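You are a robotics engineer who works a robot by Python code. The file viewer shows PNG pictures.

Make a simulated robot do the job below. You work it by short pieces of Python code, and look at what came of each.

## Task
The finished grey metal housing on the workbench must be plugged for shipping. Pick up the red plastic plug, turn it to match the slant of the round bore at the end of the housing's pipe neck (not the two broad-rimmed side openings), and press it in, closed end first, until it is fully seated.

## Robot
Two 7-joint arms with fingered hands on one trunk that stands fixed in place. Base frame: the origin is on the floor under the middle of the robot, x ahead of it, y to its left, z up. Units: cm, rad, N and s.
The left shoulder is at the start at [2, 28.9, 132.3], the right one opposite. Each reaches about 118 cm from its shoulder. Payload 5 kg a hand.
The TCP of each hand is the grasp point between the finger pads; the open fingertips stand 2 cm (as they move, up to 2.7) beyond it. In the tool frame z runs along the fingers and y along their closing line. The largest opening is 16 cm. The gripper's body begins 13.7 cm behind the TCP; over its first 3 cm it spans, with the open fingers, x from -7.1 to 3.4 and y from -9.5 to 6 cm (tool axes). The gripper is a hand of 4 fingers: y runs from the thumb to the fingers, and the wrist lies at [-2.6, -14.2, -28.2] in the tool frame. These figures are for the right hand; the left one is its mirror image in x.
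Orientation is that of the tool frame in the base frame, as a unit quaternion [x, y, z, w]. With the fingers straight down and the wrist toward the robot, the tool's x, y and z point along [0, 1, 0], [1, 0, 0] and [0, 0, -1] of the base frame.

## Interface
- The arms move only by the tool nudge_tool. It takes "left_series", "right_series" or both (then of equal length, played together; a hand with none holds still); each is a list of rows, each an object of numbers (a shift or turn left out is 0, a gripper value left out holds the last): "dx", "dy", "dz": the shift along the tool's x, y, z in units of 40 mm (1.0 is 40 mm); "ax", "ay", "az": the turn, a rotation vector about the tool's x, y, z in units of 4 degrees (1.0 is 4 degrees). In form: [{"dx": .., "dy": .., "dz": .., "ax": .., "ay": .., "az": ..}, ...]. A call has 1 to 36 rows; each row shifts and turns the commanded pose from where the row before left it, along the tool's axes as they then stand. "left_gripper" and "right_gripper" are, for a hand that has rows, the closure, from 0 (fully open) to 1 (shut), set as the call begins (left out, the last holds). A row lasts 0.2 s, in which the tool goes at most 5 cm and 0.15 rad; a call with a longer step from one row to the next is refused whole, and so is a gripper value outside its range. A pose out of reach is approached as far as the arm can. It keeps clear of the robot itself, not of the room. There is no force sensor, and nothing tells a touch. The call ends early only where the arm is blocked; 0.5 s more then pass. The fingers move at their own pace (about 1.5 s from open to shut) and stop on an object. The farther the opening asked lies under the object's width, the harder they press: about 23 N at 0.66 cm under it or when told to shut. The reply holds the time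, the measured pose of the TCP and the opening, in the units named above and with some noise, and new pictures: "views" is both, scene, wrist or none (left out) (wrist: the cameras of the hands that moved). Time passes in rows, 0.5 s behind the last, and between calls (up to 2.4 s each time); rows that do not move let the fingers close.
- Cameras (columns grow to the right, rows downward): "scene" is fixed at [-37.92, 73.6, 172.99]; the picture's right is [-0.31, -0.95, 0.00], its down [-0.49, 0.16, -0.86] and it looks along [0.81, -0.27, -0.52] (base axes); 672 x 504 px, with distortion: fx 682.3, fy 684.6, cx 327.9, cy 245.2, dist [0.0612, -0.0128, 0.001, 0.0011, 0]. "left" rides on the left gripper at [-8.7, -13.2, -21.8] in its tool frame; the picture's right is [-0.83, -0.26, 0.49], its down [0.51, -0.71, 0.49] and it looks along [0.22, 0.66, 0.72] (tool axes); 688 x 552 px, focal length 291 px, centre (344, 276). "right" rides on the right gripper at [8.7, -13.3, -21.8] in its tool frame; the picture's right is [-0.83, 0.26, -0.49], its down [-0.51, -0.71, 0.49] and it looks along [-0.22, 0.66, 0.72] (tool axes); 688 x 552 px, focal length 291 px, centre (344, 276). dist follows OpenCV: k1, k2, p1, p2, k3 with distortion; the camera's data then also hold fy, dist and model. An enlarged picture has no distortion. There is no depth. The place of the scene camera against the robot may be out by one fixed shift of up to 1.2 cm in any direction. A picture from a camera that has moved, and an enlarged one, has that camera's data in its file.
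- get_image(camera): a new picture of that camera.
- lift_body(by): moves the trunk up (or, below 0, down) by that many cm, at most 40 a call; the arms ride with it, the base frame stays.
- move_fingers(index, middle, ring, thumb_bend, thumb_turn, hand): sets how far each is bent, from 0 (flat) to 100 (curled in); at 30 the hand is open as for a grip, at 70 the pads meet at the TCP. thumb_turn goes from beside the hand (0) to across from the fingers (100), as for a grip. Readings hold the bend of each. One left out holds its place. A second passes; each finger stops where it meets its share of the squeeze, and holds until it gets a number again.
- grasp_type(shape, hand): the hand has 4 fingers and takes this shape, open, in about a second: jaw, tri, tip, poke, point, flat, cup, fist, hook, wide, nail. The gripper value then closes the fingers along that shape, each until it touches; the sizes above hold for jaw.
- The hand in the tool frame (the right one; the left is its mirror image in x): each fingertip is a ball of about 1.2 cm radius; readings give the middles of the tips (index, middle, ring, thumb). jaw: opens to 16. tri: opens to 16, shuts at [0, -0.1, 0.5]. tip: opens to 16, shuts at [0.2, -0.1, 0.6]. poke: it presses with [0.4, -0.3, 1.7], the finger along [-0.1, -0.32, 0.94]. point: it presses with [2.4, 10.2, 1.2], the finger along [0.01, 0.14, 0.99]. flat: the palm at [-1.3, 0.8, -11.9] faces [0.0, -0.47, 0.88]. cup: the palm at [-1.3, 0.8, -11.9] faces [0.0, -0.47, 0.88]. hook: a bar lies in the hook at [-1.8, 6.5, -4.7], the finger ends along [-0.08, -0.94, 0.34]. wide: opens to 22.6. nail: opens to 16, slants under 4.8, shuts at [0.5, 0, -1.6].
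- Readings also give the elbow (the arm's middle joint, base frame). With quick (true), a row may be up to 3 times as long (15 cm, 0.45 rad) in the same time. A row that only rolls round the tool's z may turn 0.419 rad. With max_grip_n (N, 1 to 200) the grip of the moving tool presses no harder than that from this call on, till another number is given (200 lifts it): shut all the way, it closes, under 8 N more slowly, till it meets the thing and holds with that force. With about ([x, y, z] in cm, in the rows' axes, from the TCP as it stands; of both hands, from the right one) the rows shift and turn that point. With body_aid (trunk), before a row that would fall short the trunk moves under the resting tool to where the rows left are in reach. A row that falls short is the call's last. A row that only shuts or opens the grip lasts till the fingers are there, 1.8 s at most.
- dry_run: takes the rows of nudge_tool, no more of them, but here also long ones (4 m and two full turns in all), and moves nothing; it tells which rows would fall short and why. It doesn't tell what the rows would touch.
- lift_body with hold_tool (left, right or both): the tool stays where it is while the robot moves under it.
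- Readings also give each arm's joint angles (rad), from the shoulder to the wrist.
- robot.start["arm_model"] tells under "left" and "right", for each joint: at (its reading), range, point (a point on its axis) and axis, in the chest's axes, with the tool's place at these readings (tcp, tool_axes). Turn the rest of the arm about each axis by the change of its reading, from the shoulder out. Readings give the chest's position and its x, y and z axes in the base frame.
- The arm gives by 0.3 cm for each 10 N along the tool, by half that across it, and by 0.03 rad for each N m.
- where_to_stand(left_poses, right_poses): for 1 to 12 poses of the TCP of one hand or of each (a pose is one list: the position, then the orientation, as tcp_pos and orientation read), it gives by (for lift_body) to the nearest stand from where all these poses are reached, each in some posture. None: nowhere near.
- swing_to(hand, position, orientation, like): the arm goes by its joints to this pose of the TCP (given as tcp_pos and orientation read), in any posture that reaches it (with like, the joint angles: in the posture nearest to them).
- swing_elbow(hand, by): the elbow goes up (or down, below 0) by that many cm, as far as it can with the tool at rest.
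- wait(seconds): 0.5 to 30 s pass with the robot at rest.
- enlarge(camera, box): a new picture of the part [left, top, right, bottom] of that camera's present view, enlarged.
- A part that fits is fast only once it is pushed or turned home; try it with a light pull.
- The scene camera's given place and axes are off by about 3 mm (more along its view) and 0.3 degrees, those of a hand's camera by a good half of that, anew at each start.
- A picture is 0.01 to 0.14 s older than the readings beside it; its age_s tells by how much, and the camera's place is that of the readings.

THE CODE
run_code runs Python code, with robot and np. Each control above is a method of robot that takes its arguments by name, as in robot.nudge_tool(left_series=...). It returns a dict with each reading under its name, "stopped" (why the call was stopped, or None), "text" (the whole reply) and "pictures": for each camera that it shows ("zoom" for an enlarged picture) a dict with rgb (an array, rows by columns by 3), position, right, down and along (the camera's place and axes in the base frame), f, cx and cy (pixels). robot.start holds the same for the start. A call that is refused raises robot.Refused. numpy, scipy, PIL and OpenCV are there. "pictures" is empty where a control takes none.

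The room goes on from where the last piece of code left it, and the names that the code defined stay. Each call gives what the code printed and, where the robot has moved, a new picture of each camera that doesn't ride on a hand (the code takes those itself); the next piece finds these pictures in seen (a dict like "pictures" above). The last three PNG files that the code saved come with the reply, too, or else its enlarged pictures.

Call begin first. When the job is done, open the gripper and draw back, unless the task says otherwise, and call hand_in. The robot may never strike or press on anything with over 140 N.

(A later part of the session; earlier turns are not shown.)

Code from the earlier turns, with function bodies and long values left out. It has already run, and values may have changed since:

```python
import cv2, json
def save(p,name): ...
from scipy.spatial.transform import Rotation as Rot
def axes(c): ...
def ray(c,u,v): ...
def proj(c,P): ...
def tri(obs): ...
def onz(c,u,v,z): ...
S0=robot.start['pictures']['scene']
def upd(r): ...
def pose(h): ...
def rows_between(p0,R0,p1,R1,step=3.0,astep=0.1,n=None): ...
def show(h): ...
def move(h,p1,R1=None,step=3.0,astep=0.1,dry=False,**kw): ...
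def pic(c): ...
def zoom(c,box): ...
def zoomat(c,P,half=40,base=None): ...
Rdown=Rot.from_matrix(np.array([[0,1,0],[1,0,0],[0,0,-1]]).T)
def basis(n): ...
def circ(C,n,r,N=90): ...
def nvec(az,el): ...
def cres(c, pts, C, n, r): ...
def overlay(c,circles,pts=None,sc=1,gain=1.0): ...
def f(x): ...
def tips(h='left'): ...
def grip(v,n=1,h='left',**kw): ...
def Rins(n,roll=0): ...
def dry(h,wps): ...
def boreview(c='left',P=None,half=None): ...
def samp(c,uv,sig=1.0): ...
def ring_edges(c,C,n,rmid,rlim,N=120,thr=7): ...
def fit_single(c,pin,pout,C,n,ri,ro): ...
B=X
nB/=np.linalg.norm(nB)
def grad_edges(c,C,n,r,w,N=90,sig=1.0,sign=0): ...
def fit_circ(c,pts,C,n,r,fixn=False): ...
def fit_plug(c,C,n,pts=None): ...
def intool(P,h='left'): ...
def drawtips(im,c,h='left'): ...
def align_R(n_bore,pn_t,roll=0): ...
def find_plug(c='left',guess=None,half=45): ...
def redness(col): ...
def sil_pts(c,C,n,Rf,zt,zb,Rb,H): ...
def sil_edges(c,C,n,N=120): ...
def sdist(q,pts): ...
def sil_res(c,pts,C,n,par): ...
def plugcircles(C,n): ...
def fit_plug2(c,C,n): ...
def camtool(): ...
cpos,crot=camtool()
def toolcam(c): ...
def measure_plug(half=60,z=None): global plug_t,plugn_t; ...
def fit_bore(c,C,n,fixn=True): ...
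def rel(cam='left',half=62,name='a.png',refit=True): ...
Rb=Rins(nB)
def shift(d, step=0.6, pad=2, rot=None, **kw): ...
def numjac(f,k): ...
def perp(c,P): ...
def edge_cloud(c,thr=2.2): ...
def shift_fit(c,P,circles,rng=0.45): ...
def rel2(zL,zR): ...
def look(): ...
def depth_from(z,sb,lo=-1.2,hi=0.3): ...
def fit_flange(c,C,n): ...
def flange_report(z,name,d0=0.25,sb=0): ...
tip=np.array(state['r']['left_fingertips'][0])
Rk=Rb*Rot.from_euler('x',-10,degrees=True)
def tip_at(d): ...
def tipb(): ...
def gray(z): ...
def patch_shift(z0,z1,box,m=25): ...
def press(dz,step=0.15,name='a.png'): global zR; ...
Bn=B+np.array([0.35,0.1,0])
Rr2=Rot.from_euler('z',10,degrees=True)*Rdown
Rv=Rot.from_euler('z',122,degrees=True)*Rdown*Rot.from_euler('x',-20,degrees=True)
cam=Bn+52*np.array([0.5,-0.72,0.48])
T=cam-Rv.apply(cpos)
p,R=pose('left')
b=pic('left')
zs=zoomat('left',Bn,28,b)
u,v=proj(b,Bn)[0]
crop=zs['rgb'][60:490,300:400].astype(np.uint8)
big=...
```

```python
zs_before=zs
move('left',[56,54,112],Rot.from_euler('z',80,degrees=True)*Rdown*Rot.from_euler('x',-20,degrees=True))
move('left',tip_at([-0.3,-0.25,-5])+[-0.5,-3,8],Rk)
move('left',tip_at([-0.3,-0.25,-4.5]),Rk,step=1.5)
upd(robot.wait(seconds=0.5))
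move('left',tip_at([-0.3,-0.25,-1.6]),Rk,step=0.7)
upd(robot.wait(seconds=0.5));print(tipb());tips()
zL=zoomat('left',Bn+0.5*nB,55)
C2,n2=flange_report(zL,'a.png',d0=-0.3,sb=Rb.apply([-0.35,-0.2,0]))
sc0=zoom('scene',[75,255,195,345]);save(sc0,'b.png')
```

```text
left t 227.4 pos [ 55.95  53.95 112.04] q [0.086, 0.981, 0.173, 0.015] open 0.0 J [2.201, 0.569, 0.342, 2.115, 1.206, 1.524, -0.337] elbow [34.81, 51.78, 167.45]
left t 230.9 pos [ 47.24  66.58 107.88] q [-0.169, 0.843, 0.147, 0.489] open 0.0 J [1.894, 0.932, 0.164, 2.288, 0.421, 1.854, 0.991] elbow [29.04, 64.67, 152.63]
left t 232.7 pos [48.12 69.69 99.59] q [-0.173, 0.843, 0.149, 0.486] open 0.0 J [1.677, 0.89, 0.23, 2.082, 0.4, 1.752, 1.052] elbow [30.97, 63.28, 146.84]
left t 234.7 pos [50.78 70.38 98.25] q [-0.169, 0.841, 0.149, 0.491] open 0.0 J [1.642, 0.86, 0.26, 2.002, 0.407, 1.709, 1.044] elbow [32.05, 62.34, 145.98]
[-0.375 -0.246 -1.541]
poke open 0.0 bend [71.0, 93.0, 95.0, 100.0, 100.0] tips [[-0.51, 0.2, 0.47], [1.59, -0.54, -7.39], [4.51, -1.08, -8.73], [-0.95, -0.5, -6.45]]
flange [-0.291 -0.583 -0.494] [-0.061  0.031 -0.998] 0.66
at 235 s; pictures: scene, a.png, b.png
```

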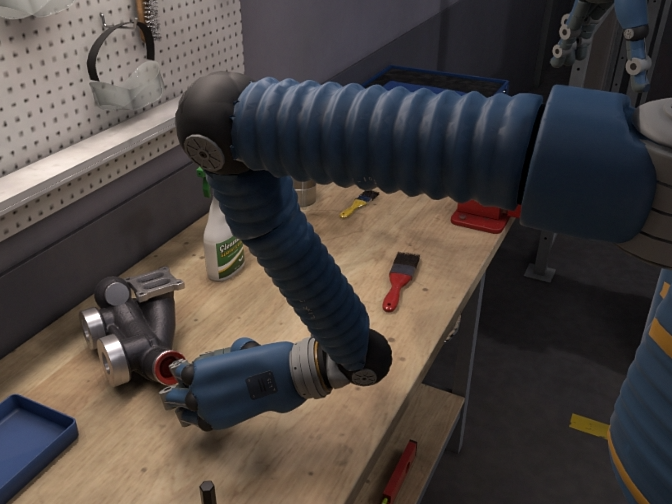

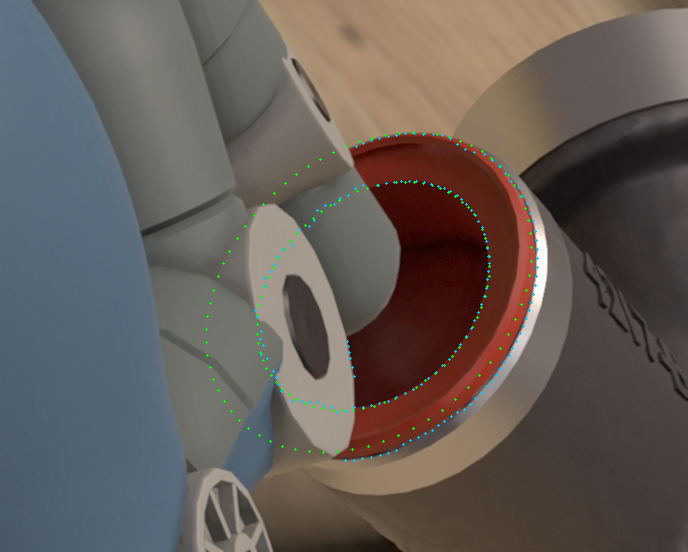

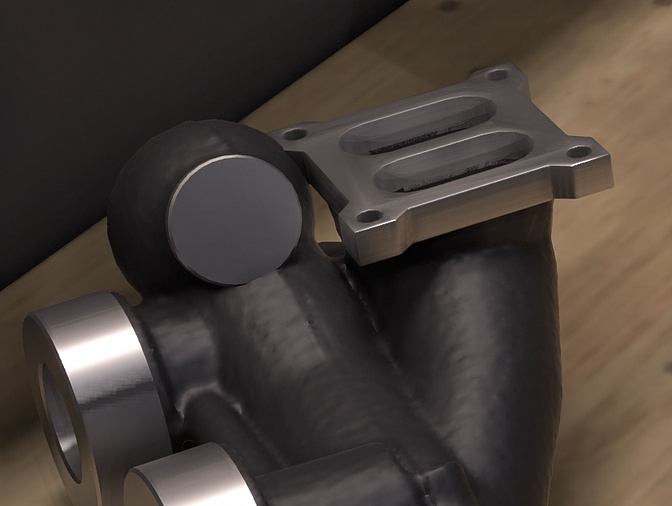

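```python
cmd=[tipb()[2]]
def press2(d,step=0.15):
    shift(d,step=step); cmd[0]+=d[2]; upd(robot.wait(seconds=0.5))
    p,R=pose('left'); tz=Rb.inv().apply(p+R.apply(tip)-B)
    sc=zoom('scene',[75,255,195,345]); hs=patch_shift(sc0,sc,(150,50,630,290))
    print(' cmd',round(cmd[0],2),'tip',tipb(),'lag',round(cmd[0]-tz[2],2),'housing px',hs); return hs,cmd[0]-tz[2]
press2([0.05,0,2.4],0.4)
for k in range(4):
    hs,lag=press2([0.07,0,0.3])
    if abs(hs[0])+abs(hs[1])>5 or lag>1.15: break
upd(robot.wait(seconds=1))
save(overlay(zoomat('left',Bn,45),[],gain=1.4),'a.png')
shift([-0.2,0,-1.5],step=0.3)
shift([0,0,-4.5],step=1.0)
upd(robot.wait(seconds=0.5))
save(overlay(zoomat('left',Bn,40),[],gain=1.4),'b.png')
```

```text
t 237.2 TCP in bore frame [ 0.102 -0.459  0.36 ] rot [-9.843 -0.555  0.114] open 0.0
 cmd 0.86 tip [-0.57  -0.475  0.783] lag 0.01 housing px (0, 0, 1.0)
t 239.1 TCP in bore frame [ 0.284 -0.732  0.425] rot [-9.993 -0.717  0.051] open 0.0
 cmd 1.16 tip [-0.229 -0.513  0.849] lag 0.27 housing px (0, 0, 1.0)
t 241.0 TCP in bore frame [ 0.363 -0.537  0.406] rot [-10.259  -0.795   0.053] open 0.0
 cmd 1.46 tip [-0.166 -0.341  0.835] lag 0.58 housing px (0, 0, 1.0)
t 242.7 TCP in bore frame [ 0.376 -0.561  0.465] rot [-10.374  -1.086   0.234] open 0.0
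 cmd 1.76 tip [-0.123 -0.373  0.888] lag 0.83 housing px (0, 0, 1.0)
t 244.3 TCP in bore frame [ 0.254 -0.548  0.581] rot [-10.623  -1.106   0.251] open 0.0
 cmd 2.06 tip [-0.168 -0.335  1.04 ] lag 0.96 housing px (-5, -8, 0.95)
t 247.9 TCP in bore frame [ 0.254 -0.67  -0.096] rot [-9.827 -0.124  0.014] open 0.0
t 249.4 TCP in bore frame [ 0.284 -0.65  -4.768] rot [-9.827 -0.124  0.014] open 0.0
at 250 s; pictures: scene, a.png, b.png
```

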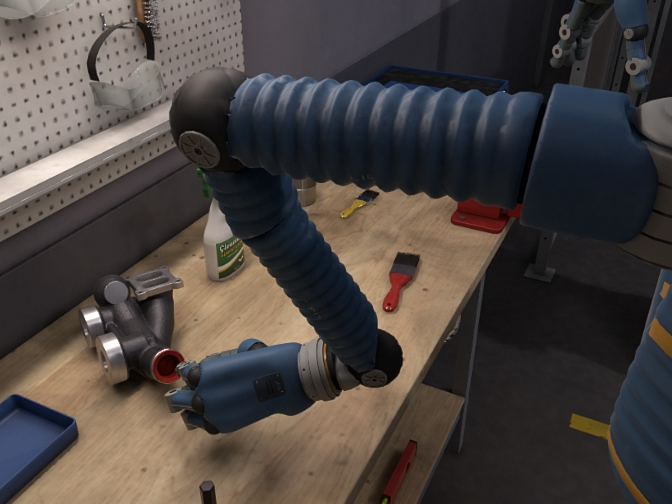

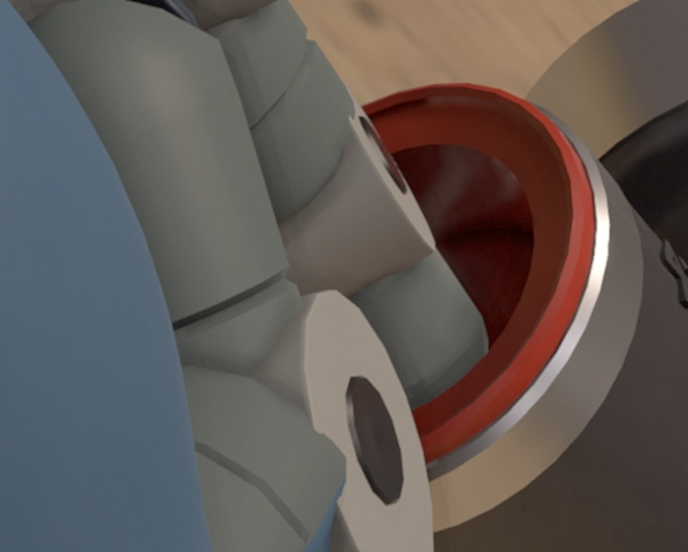

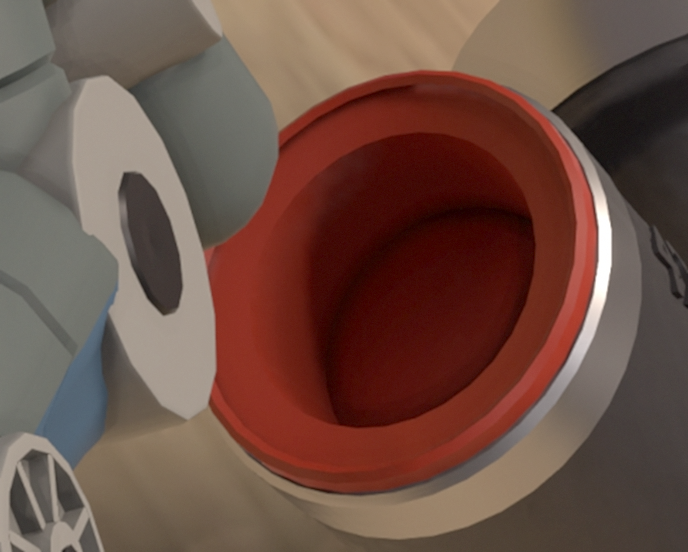

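```python
p,R=pose('left')
move('left',p+[-0.5,-3,8],R,step=2)
move('left',[56,54,112],Rot.from_euler('z',80,degrees=True)*Rdown*Rot.from_euler('x',-20,degrees=True))
move('left',T+[0.3,0.1,0],Rv)
upd(robot.wait(seconds=0.5))
b=pic('left'); Bn2=Bn+[0.3,0.2,0]
zs=zoomat('left',Bn2,28,b);save(overlay(zs,[],gain=1.3),'a.png')
def gapcrop(z):
    im=z['rgb'].astype(int); m=(im[...,0]>2.2*im[...,1])&(im[...,0]>60); ys,xs=np.where(m); y0,y1=ys.min(),ys.max()
    xa=xs[ys<y0+20].max(); xb=xs[ys>y1-20].max()
    a=z['rgb'][y0-25:y0+55,xa-40:xa+30];c=z['rgb'][y1-55:y1+25,xb-40:xb+30]
    return cv2.resize(np.hstack([a,c]).astype(np.uint8),None,fx=5,fy=5,interpolation=cv2.INTER_CUBIC)
save(np.clip(255*(np.vstack([gapcrop(zs_before),gapcrop(zs)])/255.)**(1/1.4),0,255),'b.png')
```

```text
left t 251.4 pos [ 47.97  66.76 107.34] q [-0.171, 0.844, 0.148, 0.486] open 0.0 J [1.88, 0.93, 0.187, 2.265, 0.429, 1.84, 0.974] elbow [29.3, 64.36, 152.33]
left t 254.4 pos [ 56.16  53.73 112.15] q [0.085, 0.981, 0.172, 0.018] open 0.0 J [2.208, 0.557, 0.34, 2.115, 1.218, 1.515, -0.33] elbow [34.69, 51.62, 167.48]
left t 256.9 pos [ 61.04  46.74 106.21] q [-0.272, 0.946, 0.17, -0.047] open 0.0 J [1.845, 0.342, 0.567, 1.386, 1.85, 1.747, -0.243] elbow [43.95, 42.26, 156.31]
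at 257 s; pictures: scene, a.png, b.png
```

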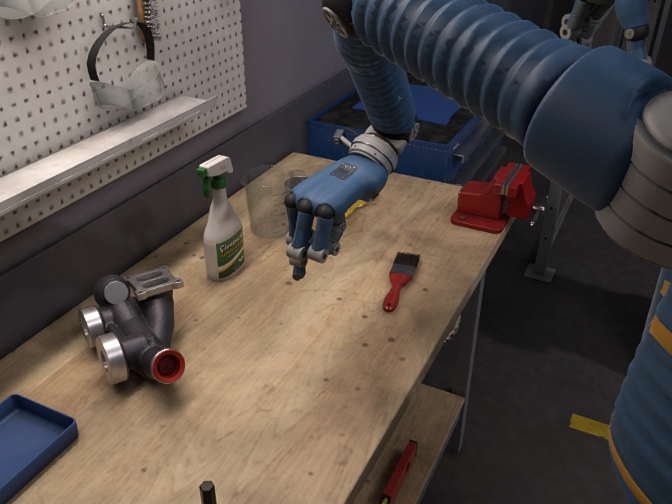

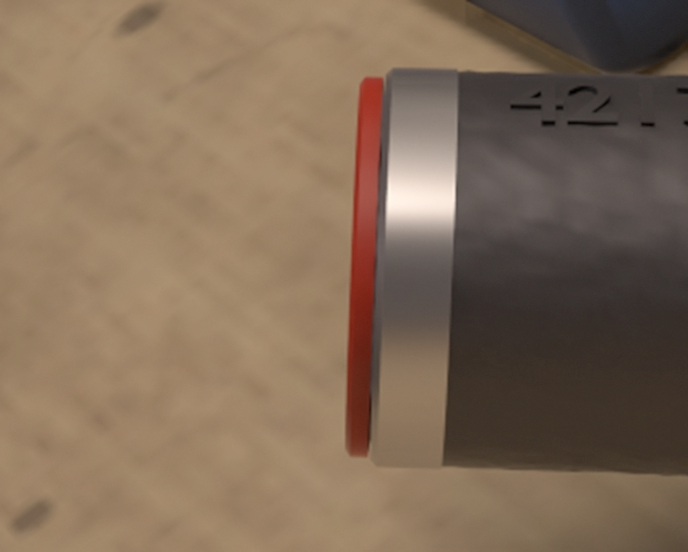

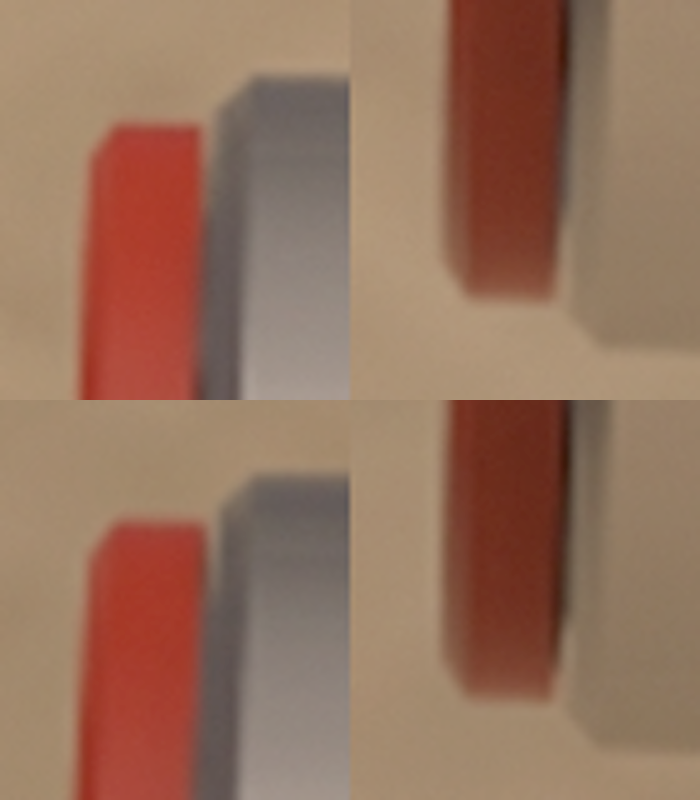

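```python
move('left',[56,48,122],Rot.from_euler('z',50,degrees=True)*Rdown)
move('left',[48,56,138],Rdown)
upd(robot.grasp_type(shape='jaw',hand='left'));grip(0.0)
upd(robot.wait(seconds=2))
S1=pic('scene')
for nm,box in dict(bottle=(198,160,240,255),housing=(85,275,180,345),hexbit=(196,478,220,500),brush=(380,250,422,312),tray=(10,400,80,470),cup=(284,175,320,207)).items(): print(nm,patch_shift(S0,S1,box,4 if nm=='hexbit' else 8))
save(np.hstack([S0['rgb'],S1['rgb']]),'a.png'); save(zoom('scene',[60,250,220,410]),'b.png'); save(pic('left'),'c.png')
```

```text
left t 261.0 pos [ 56.08  47.98 121.95] q [0.344, 0.939, 0.0, 0.0] open 0.0 J [2.63, 0.965, 0.374, 2.26, 1.197, 1.292, -1.127] elbow [17.52, 65.07, 168.89]
left t 264.1 pos [ 47.83  56.24 138.04] q [0.705, 0.709, 0.0, 0.001] open 0.0 J [2.841, 1.745, 0.932, 2.169, 1.468, 1.606, -2.683] elbow [2.4, 73.33, 142.4]
jaw open 14.89 bend [31.0, 30.0, 30.0, 34.0, 97.0] tips [[-1.09, 9.08, 0.48], [1.88, 9.25, 0.66], [4.79, 9.34, 0.0], [-0.02, -9.33, 0.25]]
bottle (5, 1, 0.72)
housing (-8, 8, -0.09)
hexbit (0, 0, 1.0)
brush (8, -6, -0.02)
tray (0, 0, 1.0)
cup (0, 0, 0.99)
at 271 s; pictures: scene, a.png, b.png, c.png
```

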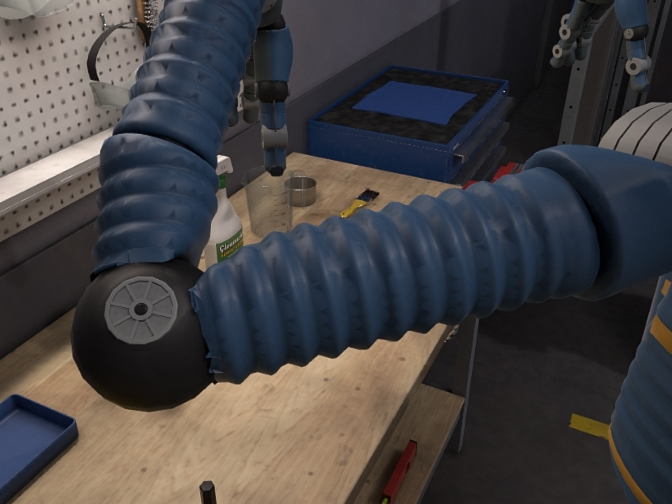

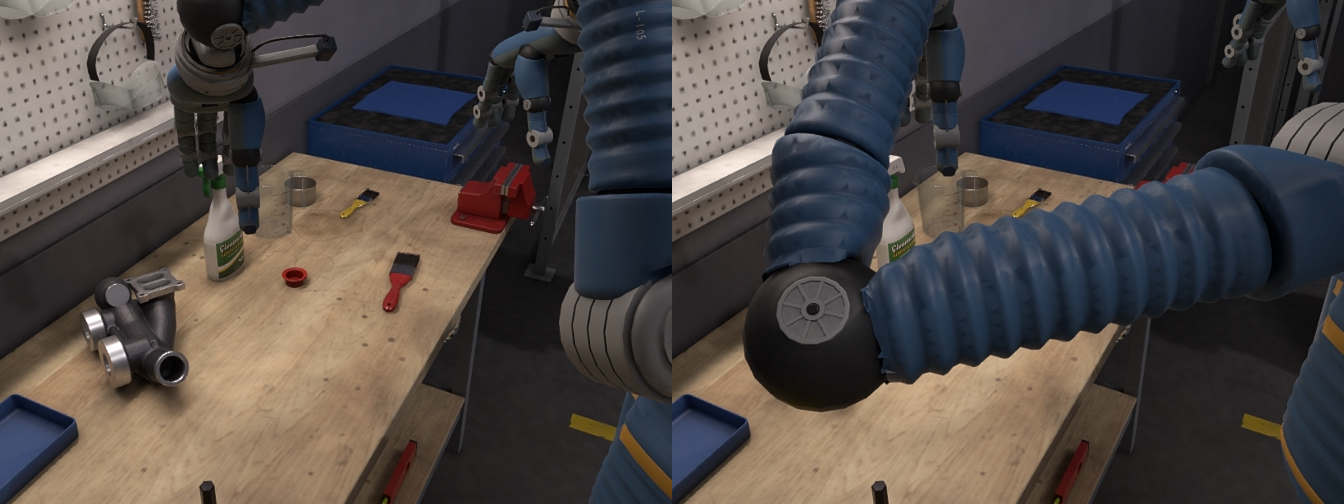

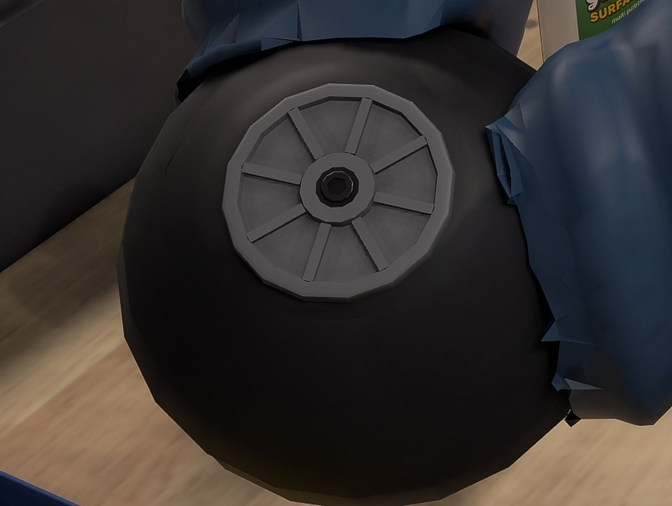

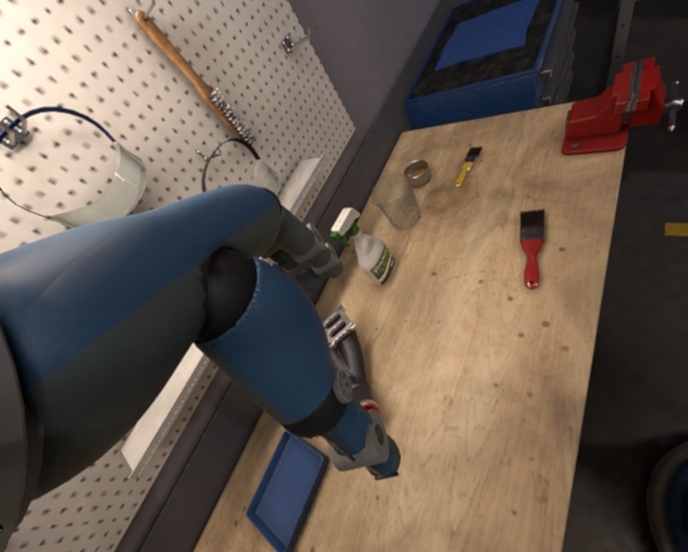

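```python
upd(robot.swing_elbow(hand='left',by=35));show('left')
S1=pic('scene')
for nm,box in dict(bottle=(203,200,238,275),housing=(85,275,180,345),hexbit=(196,478,220,500),brush=(380,250,422,312),tray=(10,400,80,470),cup=(284,175,320,207)).items(): print(nm,patch_shift(S0,S1,box,4 if nm=='hexbit' else 8))
save(zoom('scene',[60,250,220,410]),'b.png')
```

```text
left t 278.9 pos [ 47.82  56.22 138.04] q [0.706, 0.708, 0.0, 0.0] open 14.89 J [1.004, 1.836, 2.52, 2.171, 1.637, 1.222, -2.676] elbow [-5.06, 72.53, 155.81]
bottle (-2, -4, 0.41)
housing (-2, -3, 0.65)
hexbit (0, 0, 1.0)
brush (0, 0, 0.56)
tray (0, 0, 1.0)
cup (-6, 7, 0.36)
at 281 s; pictures: scene, b.png
```

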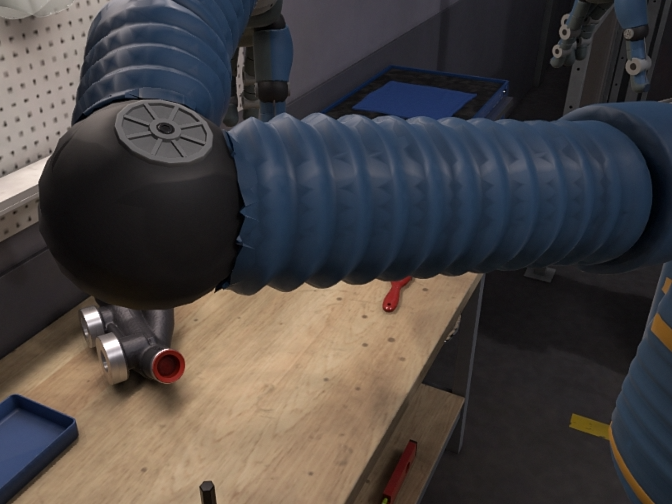

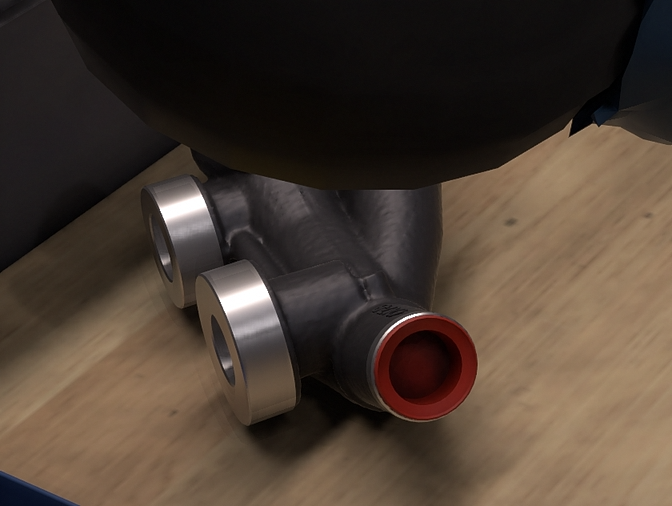

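Request:
hand_in()

```text
Handed in.
```

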